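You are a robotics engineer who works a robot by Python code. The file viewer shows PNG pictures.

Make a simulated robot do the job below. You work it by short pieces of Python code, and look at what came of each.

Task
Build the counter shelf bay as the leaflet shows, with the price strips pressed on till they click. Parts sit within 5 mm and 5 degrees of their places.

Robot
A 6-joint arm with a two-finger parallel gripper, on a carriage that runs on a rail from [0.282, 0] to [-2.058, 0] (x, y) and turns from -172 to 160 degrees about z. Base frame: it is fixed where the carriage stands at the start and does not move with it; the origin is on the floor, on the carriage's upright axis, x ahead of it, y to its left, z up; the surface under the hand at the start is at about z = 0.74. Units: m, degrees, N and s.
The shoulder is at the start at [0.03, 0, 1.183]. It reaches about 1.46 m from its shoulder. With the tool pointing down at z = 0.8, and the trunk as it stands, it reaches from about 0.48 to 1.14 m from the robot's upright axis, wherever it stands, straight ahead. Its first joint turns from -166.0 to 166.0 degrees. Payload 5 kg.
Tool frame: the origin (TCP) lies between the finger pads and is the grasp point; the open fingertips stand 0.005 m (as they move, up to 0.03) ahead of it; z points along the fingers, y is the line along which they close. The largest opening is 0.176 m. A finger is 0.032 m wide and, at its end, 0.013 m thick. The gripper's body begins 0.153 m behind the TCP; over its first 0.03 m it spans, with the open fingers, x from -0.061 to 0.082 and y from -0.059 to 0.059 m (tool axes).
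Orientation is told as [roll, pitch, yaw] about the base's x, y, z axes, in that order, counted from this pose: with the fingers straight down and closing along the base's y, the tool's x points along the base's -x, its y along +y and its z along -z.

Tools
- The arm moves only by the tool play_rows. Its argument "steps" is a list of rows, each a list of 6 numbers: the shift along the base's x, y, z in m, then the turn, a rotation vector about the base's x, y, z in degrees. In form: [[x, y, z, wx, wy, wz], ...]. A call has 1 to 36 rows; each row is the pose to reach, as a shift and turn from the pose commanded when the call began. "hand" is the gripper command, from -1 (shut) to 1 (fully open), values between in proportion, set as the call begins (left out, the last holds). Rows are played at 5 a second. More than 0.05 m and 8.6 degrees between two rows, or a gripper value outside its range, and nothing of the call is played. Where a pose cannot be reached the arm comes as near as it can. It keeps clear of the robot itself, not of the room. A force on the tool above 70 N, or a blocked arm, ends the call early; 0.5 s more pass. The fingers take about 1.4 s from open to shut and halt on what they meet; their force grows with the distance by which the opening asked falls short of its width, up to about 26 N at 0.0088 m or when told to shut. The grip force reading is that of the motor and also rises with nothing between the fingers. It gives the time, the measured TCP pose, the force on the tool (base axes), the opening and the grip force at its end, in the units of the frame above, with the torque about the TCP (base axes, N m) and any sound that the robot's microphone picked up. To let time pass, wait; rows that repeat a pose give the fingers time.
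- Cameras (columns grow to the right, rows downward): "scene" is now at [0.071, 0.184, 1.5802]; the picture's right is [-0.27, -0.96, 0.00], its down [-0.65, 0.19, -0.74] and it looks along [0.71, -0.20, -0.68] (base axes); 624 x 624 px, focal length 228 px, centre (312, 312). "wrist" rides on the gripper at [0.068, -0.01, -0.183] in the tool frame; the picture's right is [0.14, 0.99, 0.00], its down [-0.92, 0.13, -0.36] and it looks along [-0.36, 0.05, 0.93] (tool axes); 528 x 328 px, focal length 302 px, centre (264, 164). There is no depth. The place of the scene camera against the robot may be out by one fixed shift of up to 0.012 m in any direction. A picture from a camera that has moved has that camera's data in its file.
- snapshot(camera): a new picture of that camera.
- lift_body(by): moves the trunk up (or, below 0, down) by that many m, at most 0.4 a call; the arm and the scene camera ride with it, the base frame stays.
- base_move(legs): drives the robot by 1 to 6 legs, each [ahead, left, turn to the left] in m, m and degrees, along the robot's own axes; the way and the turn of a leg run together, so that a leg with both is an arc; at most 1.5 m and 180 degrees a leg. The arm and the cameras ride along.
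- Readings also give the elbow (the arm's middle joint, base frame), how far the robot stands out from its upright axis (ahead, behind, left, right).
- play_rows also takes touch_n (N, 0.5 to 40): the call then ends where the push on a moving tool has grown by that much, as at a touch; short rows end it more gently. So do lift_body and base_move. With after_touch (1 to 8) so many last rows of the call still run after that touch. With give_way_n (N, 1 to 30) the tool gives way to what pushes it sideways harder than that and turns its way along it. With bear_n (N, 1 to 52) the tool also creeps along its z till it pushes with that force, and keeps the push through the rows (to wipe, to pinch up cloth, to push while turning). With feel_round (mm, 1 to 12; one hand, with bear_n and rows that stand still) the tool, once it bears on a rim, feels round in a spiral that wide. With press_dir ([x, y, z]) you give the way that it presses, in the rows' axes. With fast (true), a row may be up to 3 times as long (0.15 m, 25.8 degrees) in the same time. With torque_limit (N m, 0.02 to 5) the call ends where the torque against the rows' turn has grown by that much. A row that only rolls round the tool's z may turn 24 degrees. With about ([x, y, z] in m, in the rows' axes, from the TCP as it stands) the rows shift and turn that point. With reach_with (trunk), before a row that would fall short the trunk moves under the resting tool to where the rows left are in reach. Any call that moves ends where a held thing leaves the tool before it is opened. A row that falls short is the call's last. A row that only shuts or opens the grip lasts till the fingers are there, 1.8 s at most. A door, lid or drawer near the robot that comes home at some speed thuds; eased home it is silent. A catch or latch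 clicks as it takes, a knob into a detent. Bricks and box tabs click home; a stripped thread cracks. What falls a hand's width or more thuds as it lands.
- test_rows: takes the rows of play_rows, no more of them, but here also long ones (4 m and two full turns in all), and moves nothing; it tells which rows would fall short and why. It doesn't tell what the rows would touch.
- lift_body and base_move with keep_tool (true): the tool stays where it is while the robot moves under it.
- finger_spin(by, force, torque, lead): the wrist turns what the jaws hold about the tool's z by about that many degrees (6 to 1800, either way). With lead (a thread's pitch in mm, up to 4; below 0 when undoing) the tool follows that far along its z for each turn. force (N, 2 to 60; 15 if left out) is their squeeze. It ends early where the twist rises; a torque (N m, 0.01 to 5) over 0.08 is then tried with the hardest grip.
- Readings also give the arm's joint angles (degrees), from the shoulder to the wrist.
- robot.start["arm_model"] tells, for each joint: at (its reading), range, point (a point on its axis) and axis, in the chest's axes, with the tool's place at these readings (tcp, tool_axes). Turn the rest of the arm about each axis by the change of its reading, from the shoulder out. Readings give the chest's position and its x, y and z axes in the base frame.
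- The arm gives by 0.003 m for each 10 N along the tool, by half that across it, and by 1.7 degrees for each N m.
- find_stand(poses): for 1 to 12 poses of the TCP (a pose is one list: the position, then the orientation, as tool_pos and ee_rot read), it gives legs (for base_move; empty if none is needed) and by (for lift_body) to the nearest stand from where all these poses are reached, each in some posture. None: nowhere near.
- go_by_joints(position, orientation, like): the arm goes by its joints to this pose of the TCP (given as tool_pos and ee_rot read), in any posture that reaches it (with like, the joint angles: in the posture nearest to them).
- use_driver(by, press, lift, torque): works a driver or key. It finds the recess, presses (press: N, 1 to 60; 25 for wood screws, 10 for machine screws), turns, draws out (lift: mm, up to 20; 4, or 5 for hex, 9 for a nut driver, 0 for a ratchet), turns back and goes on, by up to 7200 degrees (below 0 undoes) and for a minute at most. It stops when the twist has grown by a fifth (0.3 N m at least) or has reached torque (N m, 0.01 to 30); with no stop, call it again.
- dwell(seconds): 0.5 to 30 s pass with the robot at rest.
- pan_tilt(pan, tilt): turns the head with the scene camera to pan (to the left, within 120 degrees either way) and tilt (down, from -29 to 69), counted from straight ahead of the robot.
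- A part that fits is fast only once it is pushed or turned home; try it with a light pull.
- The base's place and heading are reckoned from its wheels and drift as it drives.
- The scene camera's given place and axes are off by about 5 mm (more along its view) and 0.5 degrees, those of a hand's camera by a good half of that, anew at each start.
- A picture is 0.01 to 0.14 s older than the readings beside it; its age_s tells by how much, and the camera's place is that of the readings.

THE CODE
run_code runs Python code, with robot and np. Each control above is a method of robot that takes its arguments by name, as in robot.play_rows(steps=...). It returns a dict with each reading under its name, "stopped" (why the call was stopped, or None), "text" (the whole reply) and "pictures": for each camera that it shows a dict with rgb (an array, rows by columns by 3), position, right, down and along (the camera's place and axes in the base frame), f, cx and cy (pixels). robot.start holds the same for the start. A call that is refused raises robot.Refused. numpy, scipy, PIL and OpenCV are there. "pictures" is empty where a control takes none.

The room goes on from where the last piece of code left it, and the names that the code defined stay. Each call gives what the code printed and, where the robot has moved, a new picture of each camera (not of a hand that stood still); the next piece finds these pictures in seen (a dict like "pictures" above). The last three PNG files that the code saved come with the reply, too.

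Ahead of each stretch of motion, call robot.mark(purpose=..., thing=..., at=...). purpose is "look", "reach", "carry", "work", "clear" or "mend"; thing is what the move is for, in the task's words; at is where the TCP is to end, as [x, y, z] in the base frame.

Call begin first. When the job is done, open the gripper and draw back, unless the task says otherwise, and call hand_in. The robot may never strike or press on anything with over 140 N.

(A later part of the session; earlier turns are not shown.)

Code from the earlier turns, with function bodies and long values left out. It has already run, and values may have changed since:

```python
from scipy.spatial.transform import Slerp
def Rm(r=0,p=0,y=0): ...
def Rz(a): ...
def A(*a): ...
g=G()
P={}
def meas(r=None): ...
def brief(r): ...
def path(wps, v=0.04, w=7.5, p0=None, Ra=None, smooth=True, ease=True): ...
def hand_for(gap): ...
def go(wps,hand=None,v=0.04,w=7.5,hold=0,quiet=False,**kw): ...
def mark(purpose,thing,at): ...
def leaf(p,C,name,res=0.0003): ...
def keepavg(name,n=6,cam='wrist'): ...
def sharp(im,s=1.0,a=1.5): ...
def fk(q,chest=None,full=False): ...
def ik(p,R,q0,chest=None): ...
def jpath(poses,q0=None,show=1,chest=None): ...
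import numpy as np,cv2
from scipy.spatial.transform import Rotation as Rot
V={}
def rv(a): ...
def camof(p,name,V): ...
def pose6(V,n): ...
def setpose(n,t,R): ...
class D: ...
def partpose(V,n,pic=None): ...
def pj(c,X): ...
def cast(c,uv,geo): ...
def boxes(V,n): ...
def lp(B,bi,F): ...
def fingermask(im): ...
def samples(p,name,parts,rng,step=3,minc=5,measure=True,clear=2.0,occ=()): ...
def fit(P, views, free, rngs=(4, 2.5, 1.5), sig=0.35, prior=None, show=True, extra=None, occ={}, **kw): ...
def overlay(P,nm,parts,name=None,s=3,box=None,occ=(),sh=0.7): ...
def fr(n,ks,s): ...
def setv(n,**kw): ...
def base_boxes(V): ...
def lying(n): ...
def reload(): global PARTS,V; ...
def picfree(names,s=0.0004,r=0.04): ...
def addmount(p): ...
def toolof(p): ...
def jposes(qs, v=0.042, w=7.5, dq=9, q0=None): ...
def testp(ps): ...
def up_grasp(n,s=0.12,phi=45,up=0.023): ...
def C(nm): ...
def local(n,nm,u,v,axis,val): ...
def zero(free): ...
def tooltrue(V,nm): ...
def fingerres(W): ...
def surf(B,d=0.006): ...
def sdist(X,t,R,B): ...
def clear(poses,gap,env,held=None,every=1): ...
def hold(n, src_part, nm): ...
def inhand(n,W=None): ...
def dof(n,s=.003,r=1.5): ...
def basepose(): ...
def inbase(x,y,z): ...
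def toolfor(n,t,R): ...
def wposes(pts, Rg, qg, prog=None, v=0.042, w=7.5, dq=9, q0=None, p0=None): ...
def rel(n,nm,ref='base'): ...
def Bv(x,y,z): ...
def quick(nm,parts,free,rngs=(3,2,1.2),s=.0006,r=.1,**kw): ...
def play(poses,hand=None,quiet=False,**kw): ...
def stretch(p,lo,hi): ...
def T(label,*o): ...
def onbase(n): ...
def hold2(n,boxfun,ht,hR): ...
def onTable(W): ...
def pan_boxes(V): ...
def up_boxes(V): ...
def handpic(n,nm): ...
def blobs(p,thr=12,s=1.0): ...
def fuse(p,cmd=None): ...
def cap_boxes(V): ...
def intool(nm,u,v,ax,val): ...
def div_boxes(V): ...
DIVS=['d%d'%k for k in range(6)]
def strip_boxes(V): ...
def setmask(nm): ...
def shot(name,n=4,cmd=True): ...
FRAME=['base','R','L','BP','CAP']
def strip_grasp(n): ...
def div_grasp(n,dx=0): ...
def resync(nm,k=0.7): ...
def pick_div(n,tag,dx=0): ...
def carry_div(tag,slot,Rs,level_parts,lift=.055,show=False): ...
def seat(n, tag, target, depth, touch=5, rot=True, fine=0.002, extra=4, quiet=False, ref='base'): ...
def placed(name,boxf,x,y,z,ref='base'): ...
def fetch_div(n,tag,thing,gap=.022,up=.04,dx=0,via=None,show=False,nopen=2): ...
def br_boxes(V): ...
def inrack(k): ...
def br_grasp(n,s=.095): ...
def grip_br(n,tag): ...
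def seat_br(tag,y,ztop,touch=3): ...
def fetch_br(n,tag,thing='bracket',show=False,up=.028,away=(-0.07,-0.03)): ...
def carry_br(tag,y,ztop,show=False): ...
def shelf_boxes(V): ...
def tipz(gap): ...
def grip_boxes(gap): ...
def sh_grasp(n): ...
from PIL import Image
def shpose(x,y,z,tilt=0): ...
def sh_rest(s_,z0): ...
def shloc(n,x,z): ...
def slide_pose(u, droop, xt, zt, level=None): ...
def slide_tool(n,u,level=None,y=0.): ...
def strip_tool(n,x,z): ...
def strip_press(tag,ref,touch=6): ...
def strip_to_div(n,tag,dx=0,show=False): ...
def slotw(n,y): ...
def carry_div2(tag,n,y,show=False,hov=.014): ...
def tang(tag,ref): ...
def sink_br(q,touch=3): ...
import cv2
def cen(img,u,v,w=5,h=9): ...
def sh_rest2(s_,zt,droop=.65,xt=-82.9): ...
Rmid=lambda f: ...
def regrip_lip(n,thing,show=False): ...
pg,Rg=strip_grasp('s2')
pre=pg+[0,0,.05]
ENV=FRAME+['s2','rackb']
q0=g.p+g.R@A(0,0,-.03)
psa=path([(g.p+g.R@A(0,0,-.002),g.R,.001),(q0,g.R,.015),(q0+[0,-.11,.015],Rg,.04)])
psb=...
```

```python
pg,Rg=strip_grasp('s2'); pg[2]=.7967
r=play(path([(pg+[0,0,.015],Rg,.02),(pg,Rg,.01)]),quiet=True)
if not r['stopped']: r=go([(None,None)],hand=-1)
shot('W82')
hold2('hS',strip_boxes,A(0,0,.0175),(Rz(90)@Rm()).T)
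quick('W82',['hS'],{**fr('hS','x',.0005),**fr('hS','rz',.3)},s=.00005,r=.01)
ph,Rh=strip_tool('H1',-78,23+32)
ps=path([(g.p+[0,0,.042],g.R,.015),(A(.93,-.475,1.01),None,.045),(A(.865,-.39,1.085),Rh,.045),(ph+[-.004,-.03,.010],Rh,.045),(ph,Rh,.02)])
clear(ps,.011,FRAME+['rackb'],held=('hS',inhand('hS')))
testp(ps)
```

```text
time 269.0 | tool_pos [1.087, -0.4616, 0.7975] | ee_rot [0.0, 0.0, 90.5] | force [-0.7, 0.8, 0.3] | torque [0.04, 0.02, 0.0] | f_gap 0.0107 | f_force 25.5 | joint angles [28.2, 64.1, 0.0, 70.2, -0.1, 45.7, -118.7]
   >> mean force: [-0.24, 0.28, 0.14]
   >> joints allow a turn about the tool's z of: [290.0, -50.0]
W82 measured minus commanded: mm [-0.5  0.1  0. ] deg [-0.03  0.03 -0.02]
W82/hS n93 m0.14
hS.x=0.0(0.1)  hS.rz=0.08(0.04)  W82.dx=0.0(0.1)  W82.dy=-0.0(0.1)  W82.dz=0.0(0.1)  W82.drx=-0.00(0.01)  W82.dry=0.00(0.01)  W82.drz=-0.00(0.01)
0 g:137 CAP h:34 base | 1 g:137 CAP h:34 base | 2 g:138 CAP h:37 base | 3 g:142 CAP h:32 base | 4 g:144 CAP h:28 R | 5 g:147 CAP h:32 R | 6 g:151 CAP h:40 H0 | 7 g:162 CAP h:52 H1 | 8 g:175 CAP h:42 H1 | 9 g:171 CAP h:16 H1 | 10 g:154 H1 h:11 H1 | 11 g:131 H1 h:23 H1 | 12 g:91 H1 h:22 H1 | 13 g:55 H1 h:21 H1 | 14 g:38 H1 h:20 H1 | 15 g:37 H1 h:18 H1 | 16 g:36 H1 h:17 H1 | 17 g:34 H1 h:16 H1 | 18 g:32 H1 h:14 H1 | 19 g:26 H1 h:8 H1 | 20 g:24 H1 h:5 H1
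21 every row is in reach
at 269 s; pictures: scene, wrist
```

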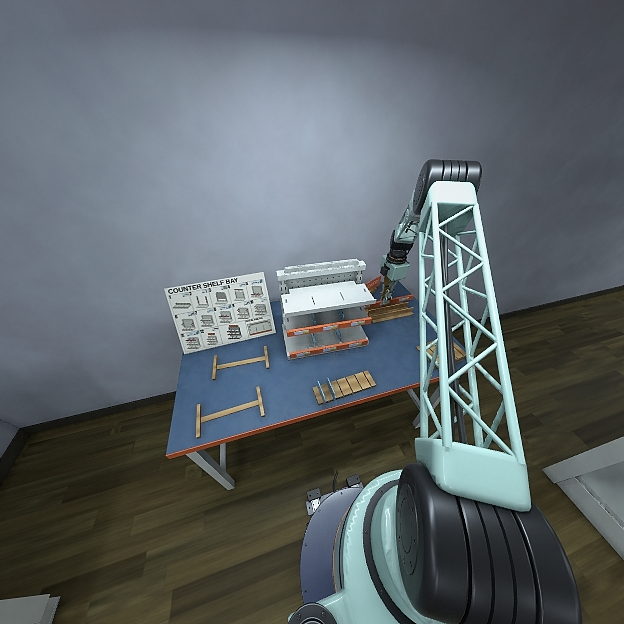

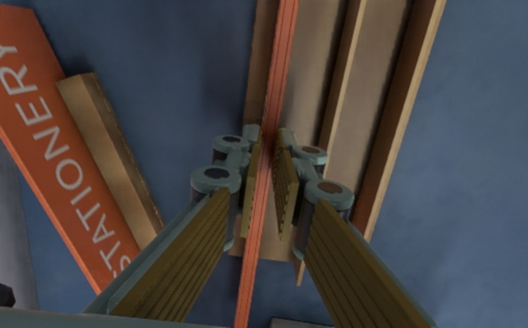

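```python
ps=path([(g.p+[0,0,.042],g.R,.015),(A(.925,-.475,1.04),None,.045),(A(.865,-.405,1.09),Rh,.045),(ph+[-.004,-.03,.010],Rh,.045),(ph,Rh,.02)])
clear(ps,.011,FRAME+['rackb'],held=('hS',inhand('hS')))
mark('carry','price strip',strip_tool('H1',-77,23)[0])
r=play(ps+[ps[-1]])
shot('W83')
quick('W83',['hS'],{**fr('hS','x',.0005),**fr('hS','rz',.3)},s=.00005,r=.01)
quick('W83',['H1','L'],{},s=.001,r=.15,occ={'W83':[f for f in FRAME if f not in('L','H1')]+['hS']})
rel('hS','W83','H1')
overlay(P,'W83',FRAME+['hS'],'o83.png',3,box=(0,0,330,328))
```

```text
0 g:137 CAP h:34 base | 1 g:137 CAP h:34 base | 2 g:138 CAP h:37 base | 3 g:142 CAP h:32 base | 4 g:144 CAP h:28 R | 5 g:146 CAP h:31 R | 6 g:152 CAP h:41 H0 | 7 g:166 CAP h:45 H1 | 8 g:185 CAP h:45 H1 | 9 g:189 CAP h:27 H1 | 10 g:166 H1 h:21 H1 | 11 g:138 H1 h:28 H1 | 12 g:98 H1 h:26 H1 | 13 g:61 H1 h:24 H1 | 14 g:41 H1 h:22 H1 | 15 g:39 H1 h:20 H1 | 16 g:37 H1 h:18 H1 | 17 g:35 H1 h:17 H1 | 18 g:32 H1 h:14 H1 | 19 g:26 H1 h:8 H1 | 20 g:24 H1 h:5 H1
time 273.6 | tool_pos [0.8742, -0.0652, 1.0659] | ee_rot [-0.9, 0.2, 86.6] | force [-0.4, -0.4, -0.5] | torque [-0.01, -0.04, 0.0] | f_gap 0.0107 | f_force 25.6 | joint angles [5.6, 25.8, 0.0, 117.4, -0.4, 35.9, -92.0]
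   >> joints allow a turn about the tool's z of: [260.0, -80.0]
W83 measured minus commanded: mm [-0.4  0.4 -0.4] deg [-0.08  0.04 -0.08]
W83/hS n105 m0.09
hS.x=-0.1(0.0)  hS.rz=0.05(0.02)  W83.dx=0.0(0.1)  W83.dy=0.0(0.1)  W83.dz=0.0(0.1)  W83.drx=-0.00(0.01)  W83.dry=-0.00(0.01)  W83.drz=0.00(0.01)
W83/H1 n165 m0.10  W83/L n38 m0.19
W83.dx=2.0(0.4)  W83.dy=0.4(0.4)  W83.dz=-0.1(0.3)  W83.drx=-0.17(0.07)  W83.dry=0.17(0.08)  W83.drz=0.03(0.04)
hS in H1 mm [-77.2   0.3  54.4] deg [-0.26  0.2  -0.08]
at 274 s; pictures: scene, wrist, o83.png
```

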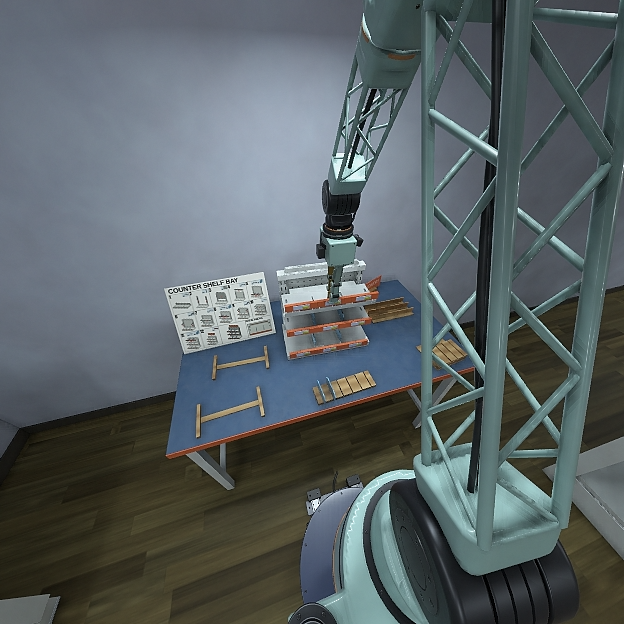

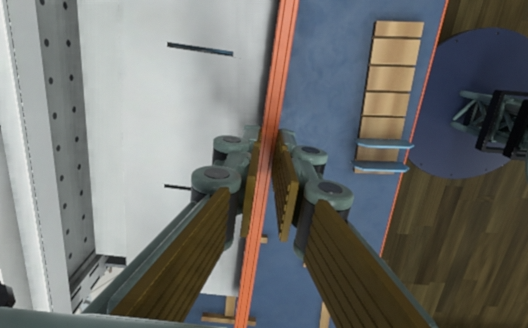

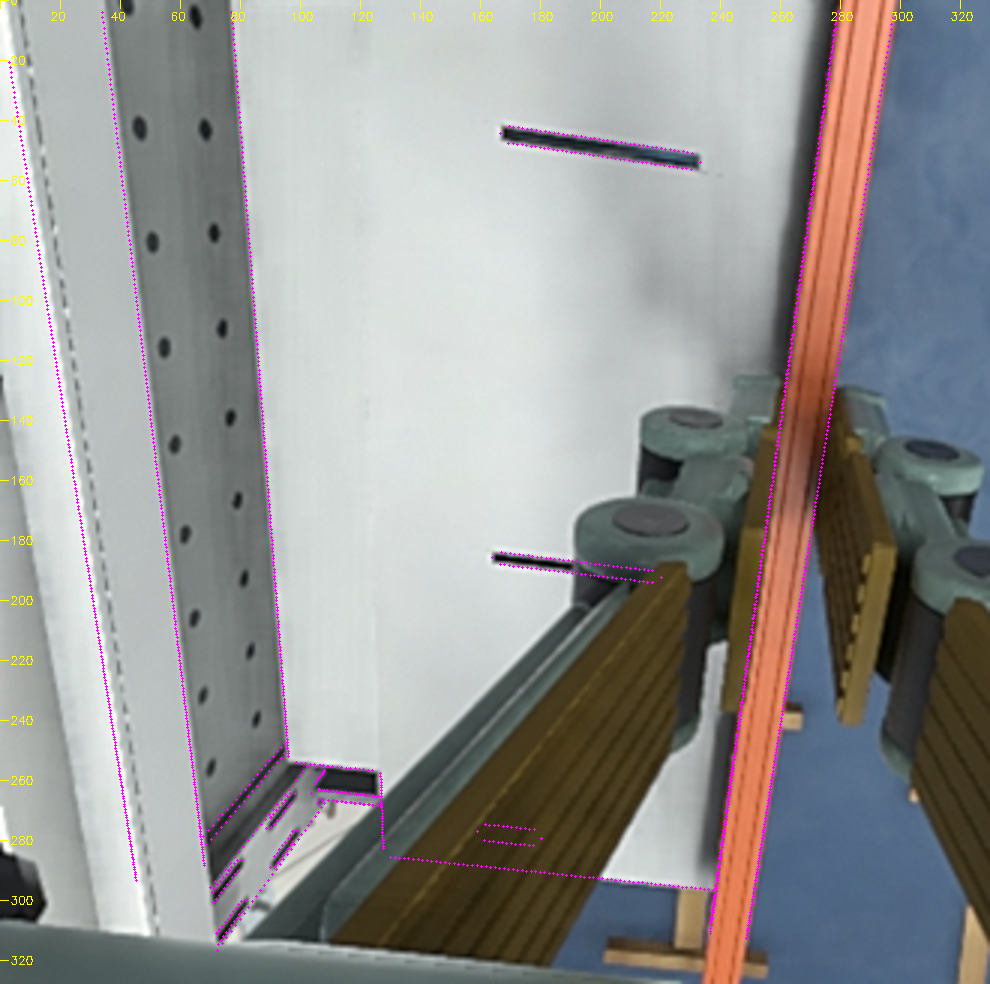

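```python
def strip_press(tag,ref,touch=6):
    a,b=rel('hS',tag,ref);t,R=partpose(V,'hS',tag);Rr=partpose(V,ref,tag)[1];tt,TR=tooltrue(V,tag)
    dR=Rr@rv(-b*A(.5,.5,.5))@Rr.T; R1=dR@g.R; base=g.p+(dR@(tt-t)-(tt-t))
    at=lambda x,z: base+Rr@(A(x*1e-3,0,z*1e-3)-a)
    mark('work','price strip',at(-77,23))
    r=go([(at(-78.7,50),R1,.004),(at(-78.7,42),R1,.004),(at(-76.6,35),R1,.003),(at(-76.6,30),R1,.002),(at(-76.8,19),R1,.002)],touch_n=touch)
    print('z',np.round((Rr.T@(meas()[0]-at(-77,23)))*1e3,1));return r
r=strip_press('W83','H1')
shot('W84',cmd=False)
if 'snap' in r['text']:
    r=go([(g.p+[0,0,.0018],None,.001)],hold=3)
    shot('W85')
for tg in('W84','W85'):
  if tg in P:
    quick(tg,['H1','L'],dof('H1',.001,.7),s=.0008,occ={tg:[f for f in FRAME if f not in('L','H1')]+['hS']})
    rel('hS',tg,'H1')
```

```text
hS in H1 mm [-77.2   0.3  54.4] deg [-0.26  0.2  -0.08]
time 277.4 | tool_pos [0.8735, -0.0655, 1.0338] | ee_rot [-1.1, 0.2, 86.7] | force [0.9, -0.7, 1.1] | torque [0.01, 0.05, 0.01] | f_gap 0.0107 | f_force 25.8 | joint angles [5.8, 28.1, 0.0, 118.7, 0.0, 32.0, -92.4]
   >> joints allow a turn about the tool's z of: [260.0, -80.0]
   >> heard: snap
   >> stopped in row 15: the force on the tool changed by as much as was asked; the commanded pose now lies on the row's line, as far along as the tool got
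z [-1.5  0.  -0.8]
W84 measured minus commanded: mm [-2.1  0.4 -0.7] deg [-0.12 -0.1  -0.04]
time 278.4 | tool_pos [0.8734, -0.0653, 1.034] | ee_rot [-1.1, 0.2, 86.7] | force [3.4, -0.8, -2.6] | torque [0.01, 0.03, 0.0] | f_gap 0.0107 | f_force 26.0 | joint angles [5.7, 28.1, 0.0, 118.7, -0.1, 32.1, -92.4]
   >> mean force: [3.31, -0.51, -1.82]
   >> joints allow a turn about the tool's z of: [260.0, -80.0]
W85 measured minus commanded: mm [-0.6  0.2 -0.7] deg [-0.12 -0.09 -0.04]
W84/H1 n176 m0.08  W84/L n28 m0.35
H1.x=-86.1(0.4)  H1.y=-1.0(0.5)  H1.z=254.6(0.6)  H1.rx=-0.07(0.12)  H1.ry=-1.32(0.20)  H1.rz=-0.04(0.10)  W84.dx=0.8(0.5)  W84.dy=0.7(0.6)  W84.dz=-0.3(0.6)  W84.drx=0.02(0.09)  W84.dry=-0.02(0.09)  W84.drz=0.03(0.09)
hS in H1 mm [-76.7   1.1  22.4] deg [0.01 0.21 0.11]
W85/H1 n175 m0.08  W85/L n36 m0.12
H1.x=-84.7(0.4)  H1.y=-2.3(0.4)  H1.z=255.6(0.5)  H1.rx=-0.12(0.11)  H1.ry=-1.27(0.19)  H1.rz=-0.18(0.10)  W85.dx=0.7(0.5)  W85.dy=-0.1(0.5)  W85.dz=-0.9(0.5)  W85.drx=-0.01(0.08)  W85.dry=0.02(0.09)  W85.drz=-0.09(0.08)
hS in H1 mm [-76.7   1.1  22.5] deg [0.03 0.2  0.12]
at 278 s; pictures: scene, wrist
```

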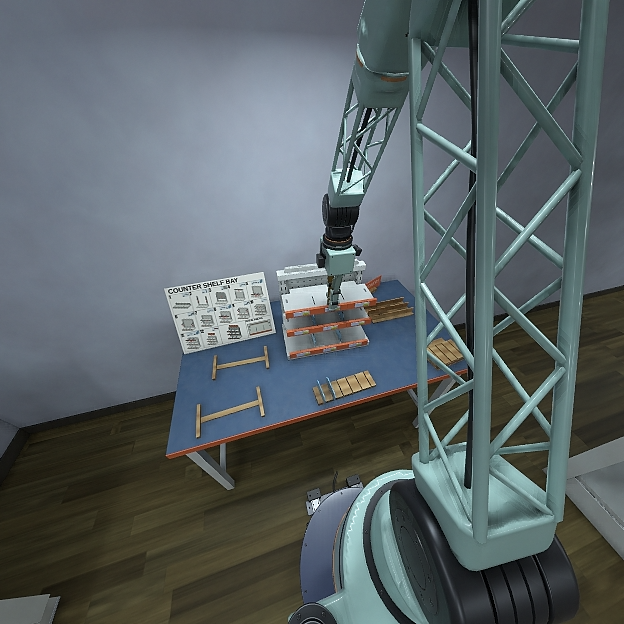

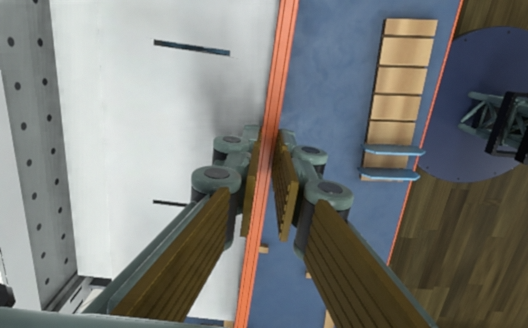

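```python
setv('H1',x=-.0845,y=-.0007,z=.2545,rx=-.1,ry=-1.,rz=0)
placed('S2',strip_boxes,-.077,.001,.023,ref='H1')
g.p=g.p+A(0,0,0)
def strip_to_div(n,tag,dx=0,show=False,ease=(0,0,-.0008)):
    pg,Rg=div_grasp(n,dx);pre=pg+[0,0,.04];p1=g.p+ease;R1=g.R
    Rmid=lambda f: Slerp([0,1],Rot.from_matrix([R1,Rg]))(f).as_matrix()
    pa=[(p1,R1)]*2+path([(p1+[-.002,0,.026],R1,.016)],p0=p1,Ra=R1,ease=False)
    m=pre*.75+p1*.25;m[2]=pre[2]+.02+(p1[2]-pre[2])*.4
    pb=path([(p1+[-.06,0.01,.032],Rmid(.2)),(m,Rmid(.75)),(pre,Rg,.035),(pg+[0,0,.012],Rg,.025),(pg,Rg,.012)],v=.04,w=8,p0=pa[-1][0],Ra=R1)
    if show: jpath(pa+pb,show=3);clear(pa+pb,.024,FRAME+[d for d in DIVS if d>=n]);testp(pa+pb);return
    mark('clear','price strip',pa[-1][0]);r=play(pa,hand_for(.024),quiet=True)
    if r['stopped']: return brief(r)
    mark('reach','divider',pg);r=play(pb,quiet=True)
    if r['stopped']: return brief(r)
    go([(pg,None)],hand=-1);shot(tag)
    if n!='d5': quick(tag,[d for d in DIVS if d>n],{},rngs=(2.5,1.2),occ={tag:['drack']})
    ht=Rg.T@(partpose(V,n)[0]-tooltrue(V,tag)[0]);ht[1]=0
    hold2('hD',div_boxes,ht,Rm(0,0,0).T);print('in hand',ht*1e3)
strip_to_div('d4','W86',show=True,ease=(.0006,0,-.0006))
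```

```text
0 [ 0.876 -0.066  1.035] [-1. -0. 87.] [  6.  28. 118.   0.  32. -93.] d0  
3 [ 0.874 -0.066  1.061] [-1. -0. 87.] [  6.  26. 118.   0.  35. -93.] d1  
6 [ 0.811 -0.054  1.06 ] [-1. -0. 68.] [  5.  22. 125.  -0.  31. -73.] d8  
9 [ 0.768 -0.036  0.997] [-0. -0. 45.] [  4.  26. 133.  -0.  21. -48.] d8  
12 [ 0.724 -0.019  0.931] [-0. -0. 23.] [  2.  31. 140.  -1.  10. -24.] d8  
15 [ 0.68  -0.005  0.844] [-0. -0.  4.] [  1.  40. 146.   0.  -6.  -5.] d11  
18 [ 0.678 -0.004  0.798] [0. 0. 3.] [  0.  46. 146.  -0. -12.  -3.] d1  
0 g:2 H1 | 1 g:2 H1 | 2 g:7 S2 | 3 g:16 S2 | 4 g:17 S2 | 5 g:21 S2 | 6 g:33 S2 | 7 g:43 S2 | 8 g:47 S2 | 9 g:61 S2 | 10 g:78 S2 | 11 g:96 S2 | 12 g:97 S2 | 13 g:77 d4 | 14 g:48 d4 | 15 g:21 d4 | 16 g:10 d4 | 17 g:10 d4 | 18 g:10 d4
19 every row is in reach
at 278 s; pictures: scene, wrist
```

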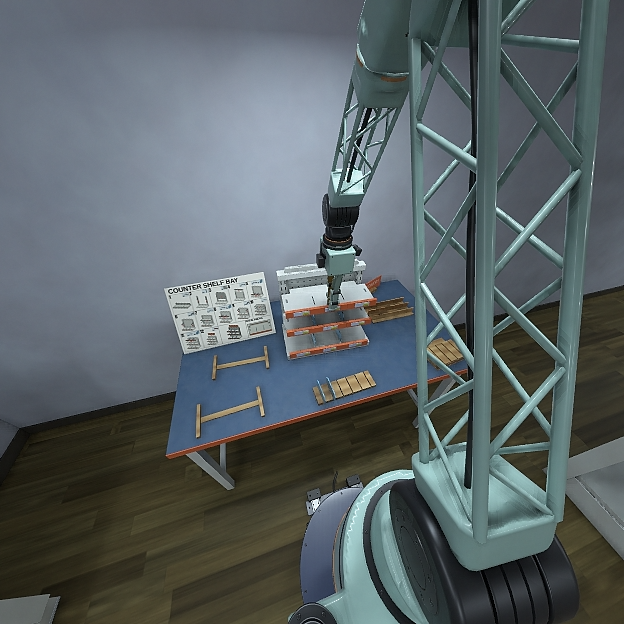

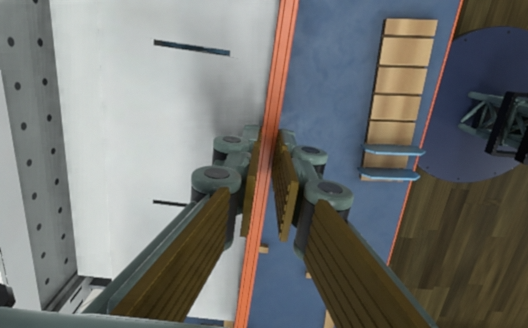

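```python
strip_to_div('d4','W86',ease=(.0006,0,-.0006))
carry_div2('W87','H1',-.06,True)
```

```text
time 284.0 | tool_pos [0.6759, -0.0054, 0.7966] | ee_rot [-0.2, 0.0, 2.8] | force [-0.5, -0.9, 0.8] | torque [-0.04, -0.01, -0.02] | f_gap 0.0025 | f_force 20.2 | joint angles [0.4, 46.3, 0.0, 145.9, 0.9, -12.3, -4.1]
   >> mean force: [0.14, -0.07, 0.06]
   >> joints allow a turn about the tool's z of: [170.0, -170.0]
W86 measured minus commanded: mm [-0.5  0.  -0.6] deg [-0.19  0.   -0.11]
W86/d5 n51 m0.25
W86.dx=0.0(0.6)  W86.dy=-0.2(0.3)  W86.dz=0.0(0.6)  W86.drx=-0.02(0.09)  W86.dry=-0.01(0.10)  W86.drz=0.02(0.09)
in hand [-0.4956  0.     42.8994]
0 [ 0.678 -0.004  0.809] [0. 0. 3.] [  1.  45. 146.  -0. -11.  -3.] d2  
3 [ 0.705 -0.018  0.91 ] [0. 0. 3.] [  2.  33. 142.   0.   5.  -5.] d6  
6 [ 0.754 -0.042  1.02 ] [-0. -0.  1.] [  5.  23. 134.  -0.  23.  -5.] d6  
9 [ 0.826 -0.077  1.085] [-0. -1. -3.] [  7.  22. 122.  -0.  35.  -4.] d3  
12 [ 0.903 -0.115  1.082] [-0. -1. -3.] [ 10.  27. 112.   0.  40.  -6.] d3  
15 [ 0.93  -0.129  1.061] [-0. -1. -3.] [ 10.  30. 109.   0.  39.  -7.] d0  
0 g:129 S2 h:139 S0 | 1 g:127 S2 h:138 S0 | 2 g:114 S2 h:132 S0 | 3 g:111 S2 h:124 S1 | 4 g:122 S2 h:110 S1 | 5 g:119 S2 h:96 S2 | 6 g:98 S2 h:71 S2 | 7 g:77 S2 h:48 S2 | 8 g:68 S2 h:37 S2 | 9 g:49 S2 h:24 S2 | 10 g:40 S2 h:15 S2 | 11 g:39 S2 h:14 S2 | 12 g:38 S2 h:12 S2 | 13 g:39 S2 h:14 S2 | 14 g:33 H1 h:8 H1 | 15 g:29 H1 h:4 H1
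16 every row is in reach
at 284 s; pictures: scene, wrist
```

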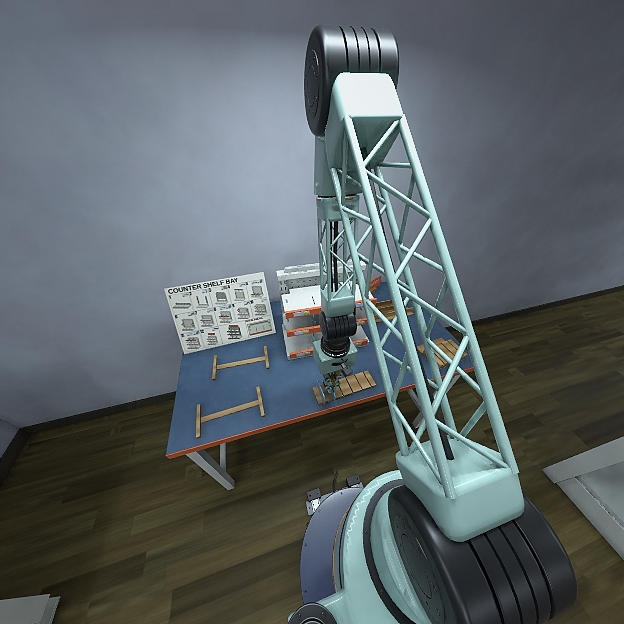

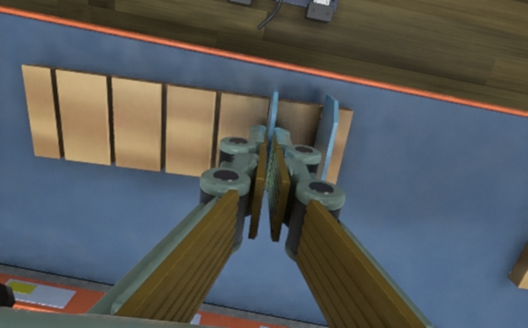

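```python
V['hD.x']=.001
carry_div2('W87','H1',-.06)
ims=[cv2.resize(P[tg]['rgb'][75:150,255:295],None,fx=6,fy=6,interpolation=cv2.INTER_CUBIC) for tg in('W57','W58','W60','W61','W86','W87')]
Image.fromarray(np.hstack(ims)).save('cmp.png')
print(inhand('hD')[0]*1e3)
overlay(P,'W87',FRAME+['hD'],'o87.png',3,box=(100,0,430,328))
```

```text
time 287.7 | tool_pos [0.9279, -0.1288, 1.0606] | ee_rot [0.0, -0.8, -3.3] | force [0.6, 0.2, -0.2] | torque [0.04, 0.03, -0.02] | f_gap 0.0025 | f_force 19.9 | joint angles [10.5, 30.2, 0.0, 109.4, 0.1, 39.6, -7.3]
   >> joints allow a turn about the tool's z of: [180.0, -160.0]
W87 measured minus commanded: mm [-0.2 -0.  -0.5] deg [0.11 0.16 0.02]
W87/H1 n174 m0.12  W87/hD n37 m0.25
hD.x=2.1(0.2)  hD.y=0.2(0.1)  hD.rz=-0.05(0.26)  W87.dx=-0.0(0.3)  W87.dy=1.4(0.2)  W87.dz=-0.9(0.1)  W87.drx=-0.07(0.04)  W87.dry=0.06(0.06)  W87.drz=0.01(0.03)
hD in H1 mm [-17.1 -58.7  22.6] deg [ 0.03  0.22 -0.02]
[-2.6266  0.2309 42.8994]
at 288 s; pictures: scene, wrist, cmp.png, o87.png
```

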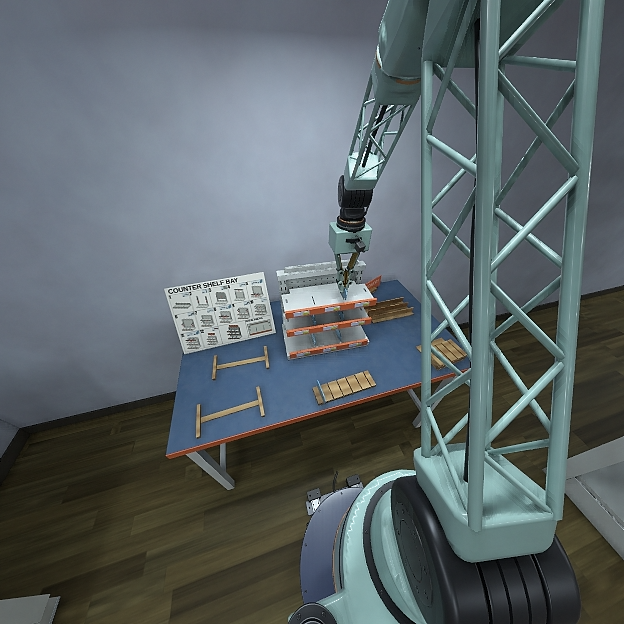

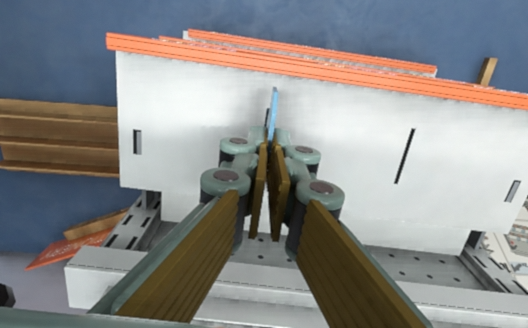

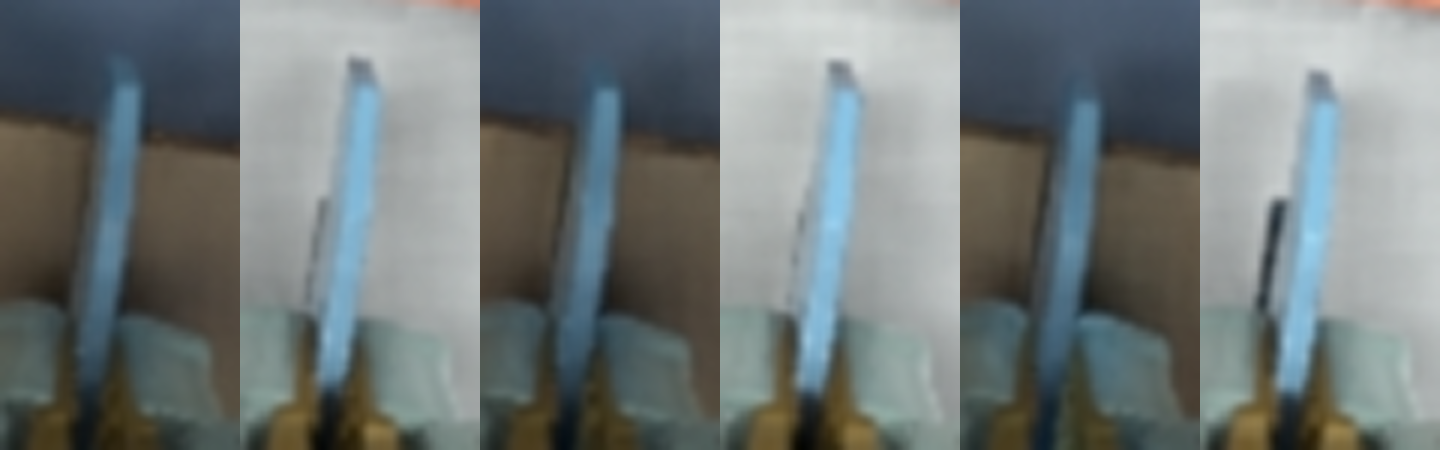

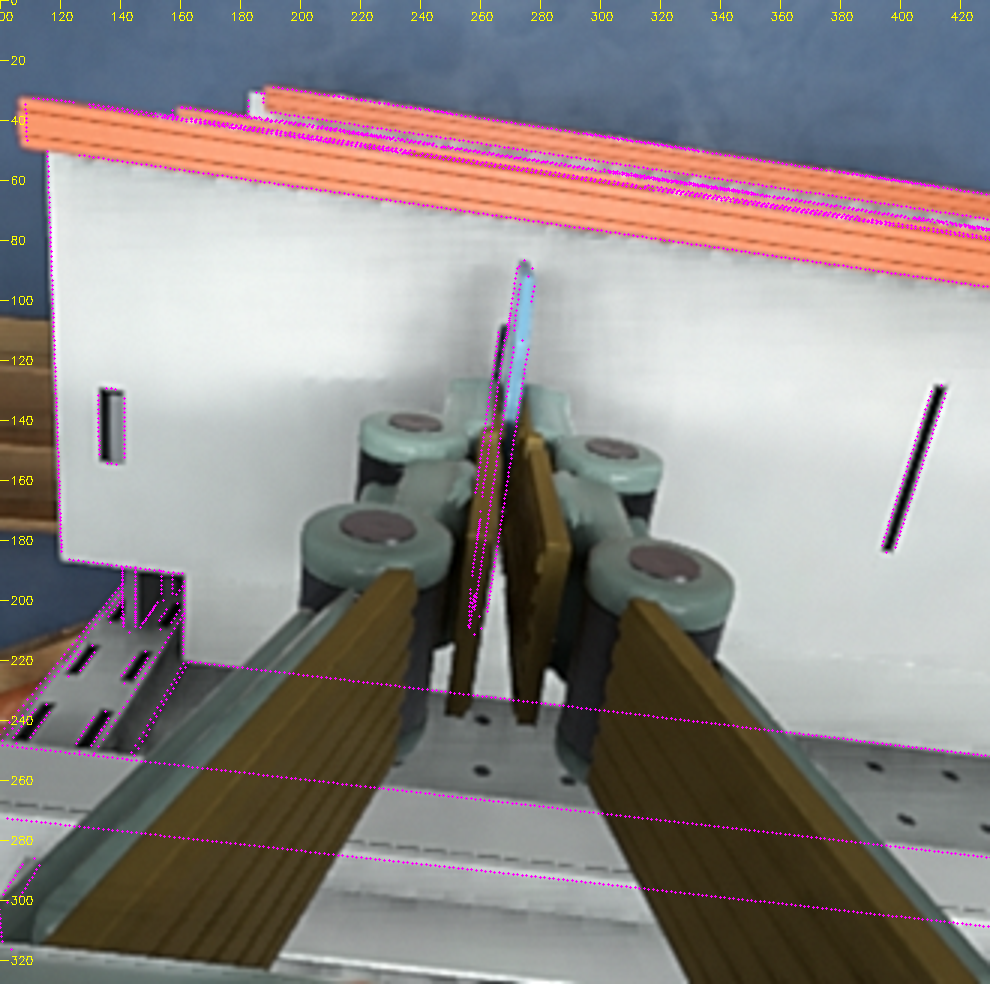

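```python
sv={k:V[k] for k in V if k.startswith('H1.')}
quick('W87',['H1','R','L','base'],dof('H1',.002,.6),rngs=(3,2,1.2),s=.001,occ={'W87':[f for f in FRAME if f not in('L','H1','R','base')]+['hD']})
a,b=rel('hD','W87','H1')
overlay(P,'W87',FRAME+['hD'],'o87.png',3,box=(0,0,528,328))
```

```text
W87/H1 n181 m0.11  W87/R n45 m0.08  W87/L n44 m0.10  W87/base n3 m0.37
H1.x=-83.6(0.1)  H1.y=-1.4(0.2)  H1.z=254.8(0.3)  H1.rx=-0.01(0.07)  H1.ry=-0.91(0.13)  H1.rz=-0.05(0.06)  W87.dx=0.7(0.3)  W87.dy=0.7(0.4)  W87.dz=-0.5(0.3)  W87.drx=-0.05(0.06)  W87.dry=0.06(0.08)  W87.drz=-0.06(0.05)
hD in H1 mm [-17.2 -58.6  22.7] deg [-0.04  0.14 -0.04]
at 288 s; pictures: o87.png
```

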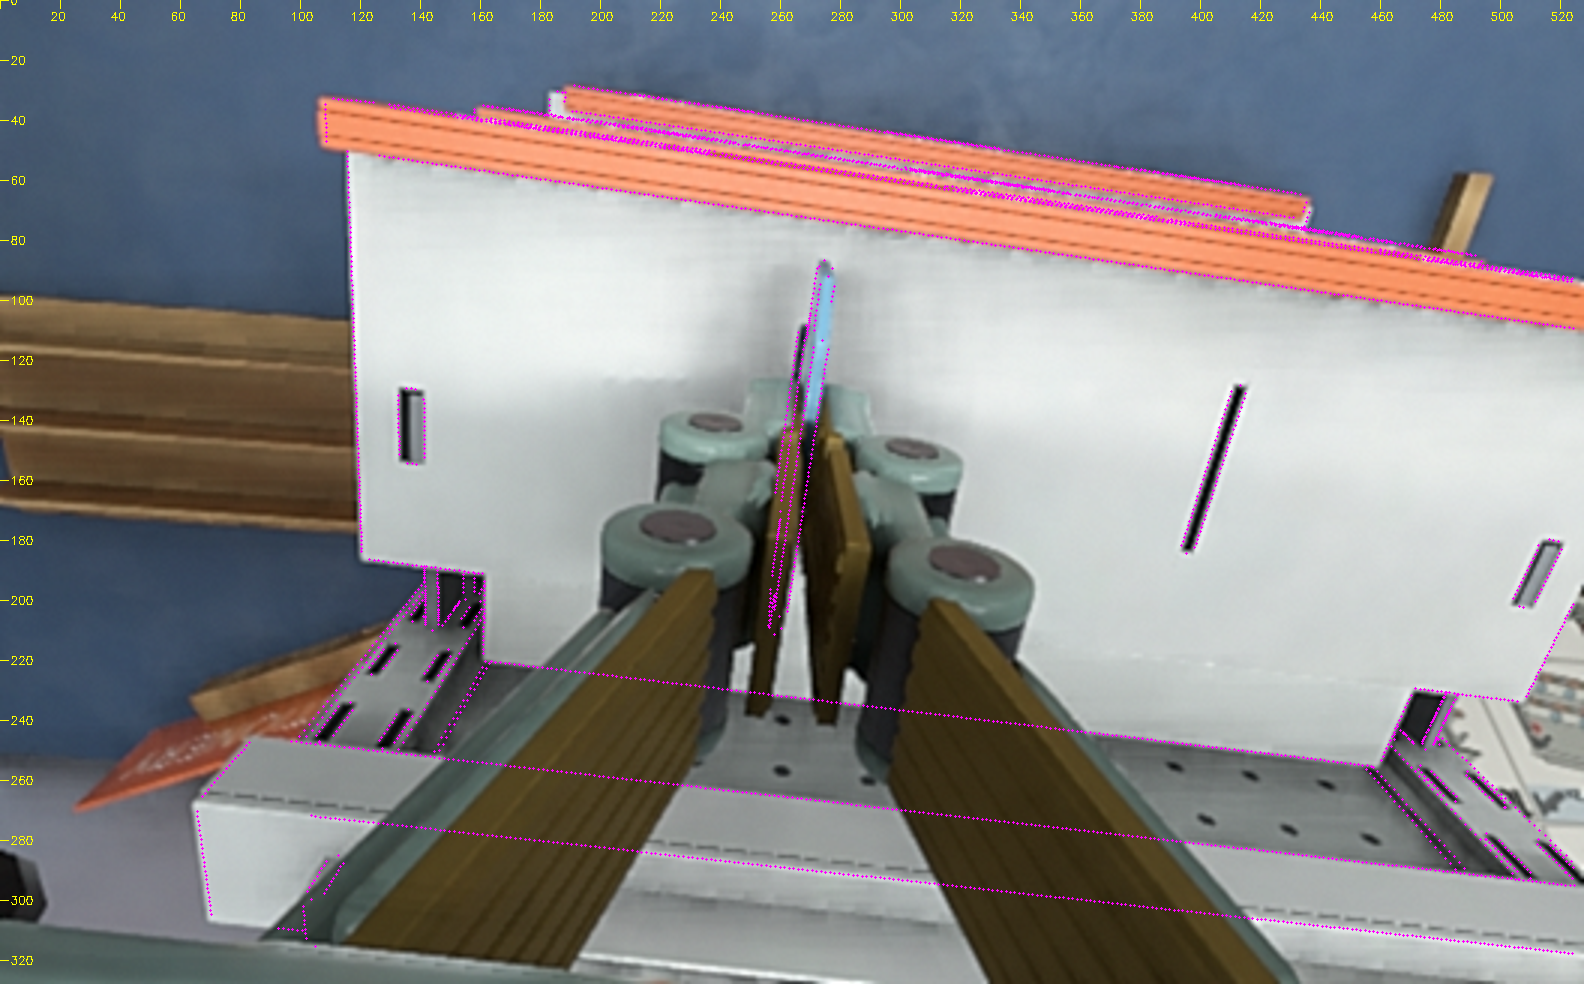

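```python
def seat_div(tag,tag2,ref,y,k=.85):
    a,b=rel('hD',tag,ref);Rr=partpose(V,ref,tag)[1];p0=g.p+Rr@A(-.0178-a[0],(y-a[1])*k,0);dz=a[2]-.010;z0=meas()[0][2];dn=lambda d:p0+Rr@A(0,0,-d)
    r=play([(dn(d),g.R) for d in [.0003,.001,.002,.0035,.0055,.008,.0105,.0125,.0145,.0165,.018]],touch_n=3.5)
    print('went down %.1f of %.1f'%((z0-meas()[0][2])*1e3,dz*1e3))
    shot(tag2,cmd=False)
    quick(tag2,[ref],{},rngs=(3,2,1.2),s=.0012,occ={tag2:[f for f in FRAME if f!=ref]+['hD']})
    rel('hD',tag2,ref)
seat_div('W87','W88','H1',-.06)
```

```text
hD in H1 mm [-17.2 -58.6  22.7] deg [-0.04  0.14 -0.04]
time 290.5 | tool_pos [0.9266, -0.1306, 1.0461] | ee_rot [0.0, -0.9, -3.3] | force [-0.2, -0.4, 0.2] | torque [0.01, -0.06, 0.01] | f_gap 0.0025 | f_force 20.0 | joint angles [10.5, 31.1, 0.0, 110.0, 0.1, 38.1, -7.3]
   >> joints allow a turn about the tool's z of: [180.0, -160.0]
   >> stopped in row 11: the force on the tool changed by as much as was asked; the commanded pose now lies on the row's line, as far along as the tool got
went down 14.5 of 12.7
W88 measured minus commanded: mm [-1.9  0.1 -1. ] deg [0.1  0.12 0.08]
W88/H1 n168 m0.09
W88.dx=1.8(0.3)  W88.dy=0.8(0.3)  W88.dz=0.3(0.1)  W88.drx=-0.02(0.05)  W88.dry=0.01(0.07)  W88.drz=-0.10(0.03)
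hD in H1 mm [-18.2 -59.5   7.9] deg [-0.01  0.05 -0.03]
at 290 s; pictures: scene, wrist
```

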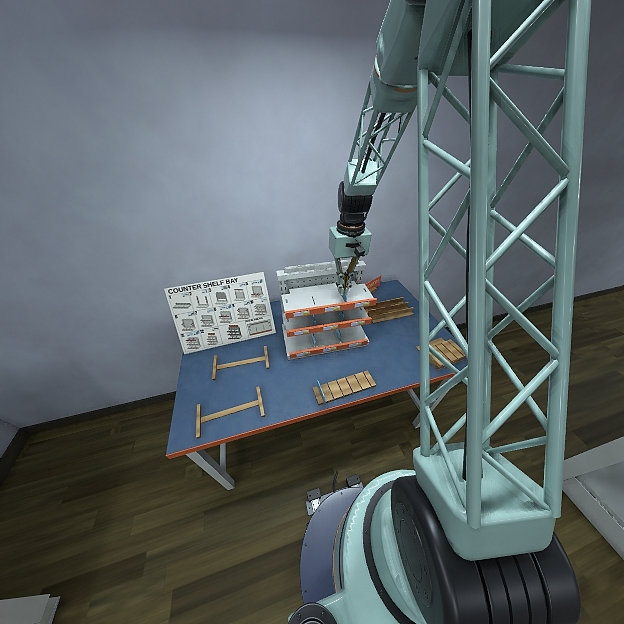

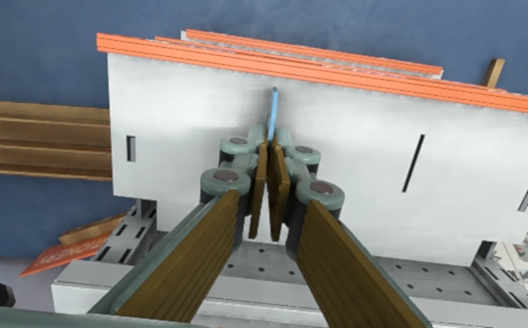

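```python
V['S2.y']=.0
placed('D4',div_boxes,-.0178,-.06,.010,ref='H1')
resync('W88',.7)
def div_to_div(n,tag,show=False,gap=.022):
    pg,Rg=div_grasp(n,0);p1=g.p.copy();pre=pg+[0,0,.04];R1=g.R
    pa=[(p1,R1)]*2+path([(p1+[-.004,0,.03],R1,.018)],ease=False)
    m1=p1*.62+pre*.38;m1[2]=p1[2]+.028;m2=pre*.85+p1*.15;m2[2]=pre[2]+.09
    pb=path([(p1*.85+pre*.15+[0,0,p1[2]*.15-pre[2]*.15+.038],R1),(m1,R1),(m2,Rg),(pre,Rg,.035),(pg+[0,0,.012],Rg,.025),(pg,Rg,.012)],v=.044,w=8,p0=pa[-1][0],Ra=R1)
    if show: jpath(pa+pb,show=3);clear(pa+pb,gap,FRAME+[d for d in DIVS if d>=n]);testp(pa+pb);return
    mark('clear','divider',pa[-1][0]);r=play(pa,hand_for(gap),quiet=True)
    if r['stopped']: return brief(r)
    mark('reach','divider',pg);r=play(pb,quiet=True)
    if r['stopped']: return brief(r)
    go([(pg,None)],hand=-1);shot(tag)
    ht=Rg.T@(partpose(V,n)[0]-tooltrue(V,tag)[0]);ht[1]=0
    hold2('hD',div_boxes,ht,Rm(0,0,0).T);print('in hand',ht*1e3)
div_to_div('d5','W89',True)
```

```text
0 [ 0.929 -0.129  1.046] [-0. -1. -3.] [ 10.  31. 110.   0.  38.  -7.] d0  
3 [ 0.925 -0.129  1.076] [-0. -1. -3.] [ 11.  29. 109.   0.  41.  -7.] d1  
6 [ 0.839 -0.071  1.075] [-0. -1. -3.] [  7.  23. 121.  -0.  35.  -3.] d5  
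9 [ 0.765 -0.022  0.991] [-0. -0.  0.] [  2.  26. 134.  -0.  20.  -2.] d5  
12 [0.702 0.018 0.903] [0. 0. 3.] [ -2.  33. 143.   0.   4.  -1.] d5  
15 [0.675 0.036 0.819] [0. 0. 3.] [ -5.  44. 146.  -0. -10.   2.] d3  
17 [0.675 0.036 0.798] [0. 0. 3.] [ -5.  46. 146.  -0. -12.   2.] d1  
0 g:9 D4 | 1 g:9 D4 | 2 g:9 D4 | 3 g:9 D4 | 4 g:6 D4 | 5 g:14 D4 | 6 g:32 S2 | 7 g:42 S2 | 8 g:66 S2 | 9 g:88 S2 | 10 g:113 S2 | 11 g:107 d5 | 12 g:78 d5 | 13 g:48 d5 | 14 g:21 d5 | 15 g:9 d5 | 16 g:9 d5 | 17 g:9 d5
18 every row is in reach
at 290 s; pictures: scene, wrist
```

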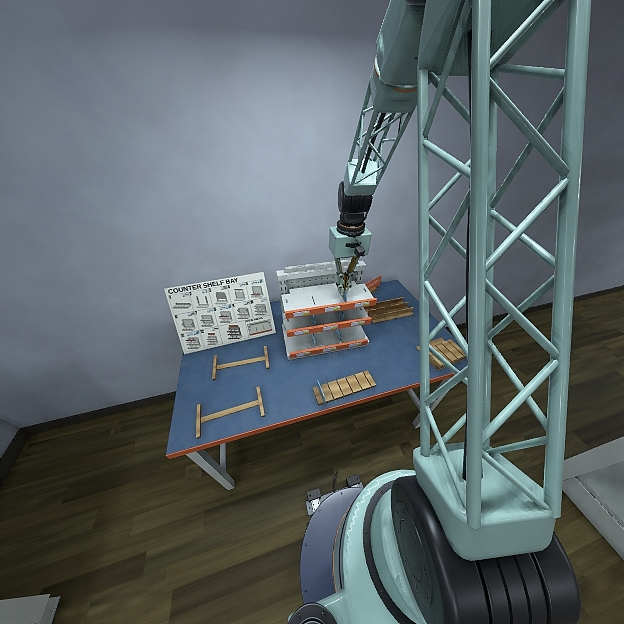

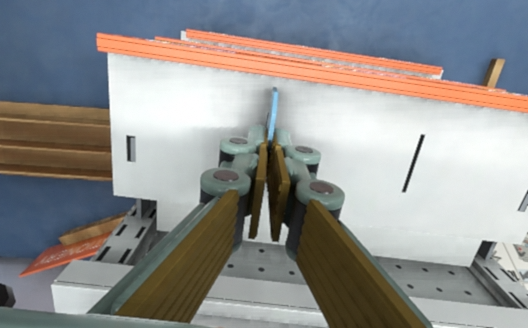

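```python
def div_to_div(n,tag,show=False,gap=.022):
    pg,Rg=div_grasp(n,0);p1=g.p.copy();pre=pg+[0,0,.04];R1=g.R
    pa=[(p1,R1)]*2+path([(p1+[-.008,0,.038],R1,.02)],ease=False)
    m0=p1*.85+pre*.15;m0[2]=p1[2]+.044;m1=p1*.62+pre*.38;m1[2]=p1[2]+.028;m2=pre*.85+p1*.15;m2[2]=pre[2]+.09
    pb=path([(m0,R1),(m1,R1),(m2,Rg),(pre,Rg,.035),(pg+[0,0,.012],Rg,.025),(pg,Rg,.012)],v=.044,w=8,p0=pa[-1][0],Ra=R1)
    clear(pa+pb,gap,FRAME+[d for d in DIVS if d>=n])
    mark('clear','divider',pa[-1][0]);r=play(pa,hand_for(gap),quiet=True)
    if r['stopped']: return brief(r)
    mark('reach','divider',pg);r=play(pb,quiet=True)
    if r['stopped']: return brief(r)
    go([(pg,None)],hand=-1);shot(tag)
    ht=Rg.T@(partpose(V,n)[0]-tooltrue(V,tag)[0]);ht[1]=0
    hold2('hD',div_boxes,ht,Rm(0,0,0).T);print('in hand',ht*1e3)
div_to_div('d5','W89')
V['hD.x']=.001
carry_div2('W90','H1',.06,True)
```

```text
0 g:9 D4 | 1 g:9 D4 | 2 g:9 D4 | 3 g:13 D4 | 4 g:13 D4 | 5 g:19 D4 | 6 g:34 S2 | 7 g:43 S2 | 8 g:66 S2 | 9 g:89 S2 | 10 g:113 S2 | 11 g:106 d5 | 12 g:77 d5 | 13 g:48 d5 | 14 g:20 d5 | 15 g:9 d5 | 16 g:9 d5 | 17 g:9 d5
time 295.9 | tool_pos [0.6745, 0.0349, 0.7964] | ee_rot [-0.1, -0.1, 3.0] | force [-0.6, 0.1, -0.3] | torque [0.01, -0.01, 0.0] | f_gap 0.0026 | f_force 19.7 | joint angles [-4.7, 46.3, 0.0, 145.9, 0.7, -12.2, 1.2]
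   >> mean force: [0.1, -0.22, 0.1]
   >> joints allow a turn about the tool's z of: [170.0, -170.0]
W89 measured minus commanded: mm [-0.4  0.1 -0.6] deg [-0.09 -0.03  0.04]
in hand [-0.3779  0.     42.8986]
0 [0.675 0.036 0.809] [0. 0. 3.] [ -5.  45. 146.  -0. -11.   2.] d1  
3 [0.703 0.031 0.907] [0. 0. 3.] [ -4.  33. 143.   0.   5.   1.] d6  
6 [0.752 0.022 1.016] [-0. -0.  1.] [ -3.  23. 134.  -0.  23.   2.] d6  
9 [0.826 0.01  1.085] [-0. -1. -3.] [ -1.  21. 123.  -0.  35.   5.] d3  
12 [ 0.909 -0.005  1.082] [-0. -1. -3.] [  0.  27. 113.  -0.  40.   3.] d3  
15 [ 0.937 -0.01   1.062] [-0. -1. -3.] [  1.  30. 110.  -0.  39.   3.] d0  
0 g:134 S2 h:143 S0 | 1 g:133 S2 h:142 S0 | 2 g:120 S2 h:135 S0 | 3 g:115 S2 h:128 S1 | 4 g:124 S2 h:114 S1 | 5 g:126 S2 h:103 S2 | 6 g:104 S2 h:78 S2 | 7 g:84 S2 h:54 S2 | 8 g:71 S2 h:38 S2 | 9 g:52 S2 h:26 S2 | 10 g:40 S2 h:15 S2 | 11 g:39 S2 h:14 S2 | 12 g:37 S2 h:12 S2 | 13 g:39 S2 h:14 S2 | 14 g:33 H1 h:8 H1 | 15 g:29 H1 h:4 H1
16 every row is in reach
at 296 s; pictures: scene, wrist
```

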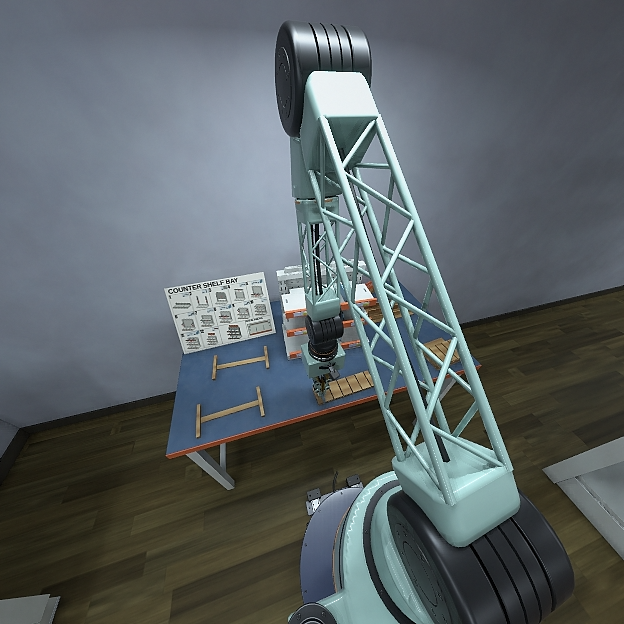

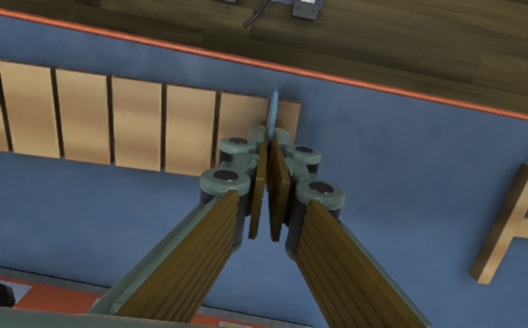

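```python
carry_div2('W90','H1',.06)
print(inhand('hD')[0]*1e3)
ims=[cv2.resize(P[tg]['rgb'][75:150,255:295],None,fx=6,fy=6,interpolation=cv2.INTER_CUBIC) for tg in('W58','W61','W87','W90')]
Image.fromarray(np.hstack(ims)).save('cmp.png')
overlay(P,'W90',FRAME+['hD'],'o90.png',3,box=(0,0,528,328))
```

```text
time 299.7 | tool_pos [0.9351, -0.0103, 1.061] | ee_rot [0.0, -0.9, -3.6] | force [-0.2, 0.4, -0.5] | torque [0.02, -0.01, 0.02] | f_gap 0.0026 | f_force 20.1 | joint angles [0.7, 29.8, 0.0, 110.0, -0.1, 39.3, 2.9]
   >> joints allow a turn about the tool's z of: [170.0, -170.0]
W90 measured minus commanded: mm [-0.5  0.  -0.3] deg [ 0.08 -0.01 -0.17]
W90/H1 n134 m0.09  W90/hD n26 m0.30
hD.x=2.0(0.2)  hD.y=0.1(0.1)  hD.rz=0.00(0.27)  W90.dx=0.2(0.3)  W90.dy=0.1(0.4)  W90.dz=-0.1(0.2)  W90.drx=-0.06(0.06)  W90.dry=-0.00(0.07)  W90.drz=0.04(0.04)
hD in H1 mm [-16.9  60.   23.6] deg [ 0.02 -0.01 -0.13]
[-2.3359  0.1228 42.8986]
at 300 s; pictures: scene, wrist, cmp.png, o90.png
```

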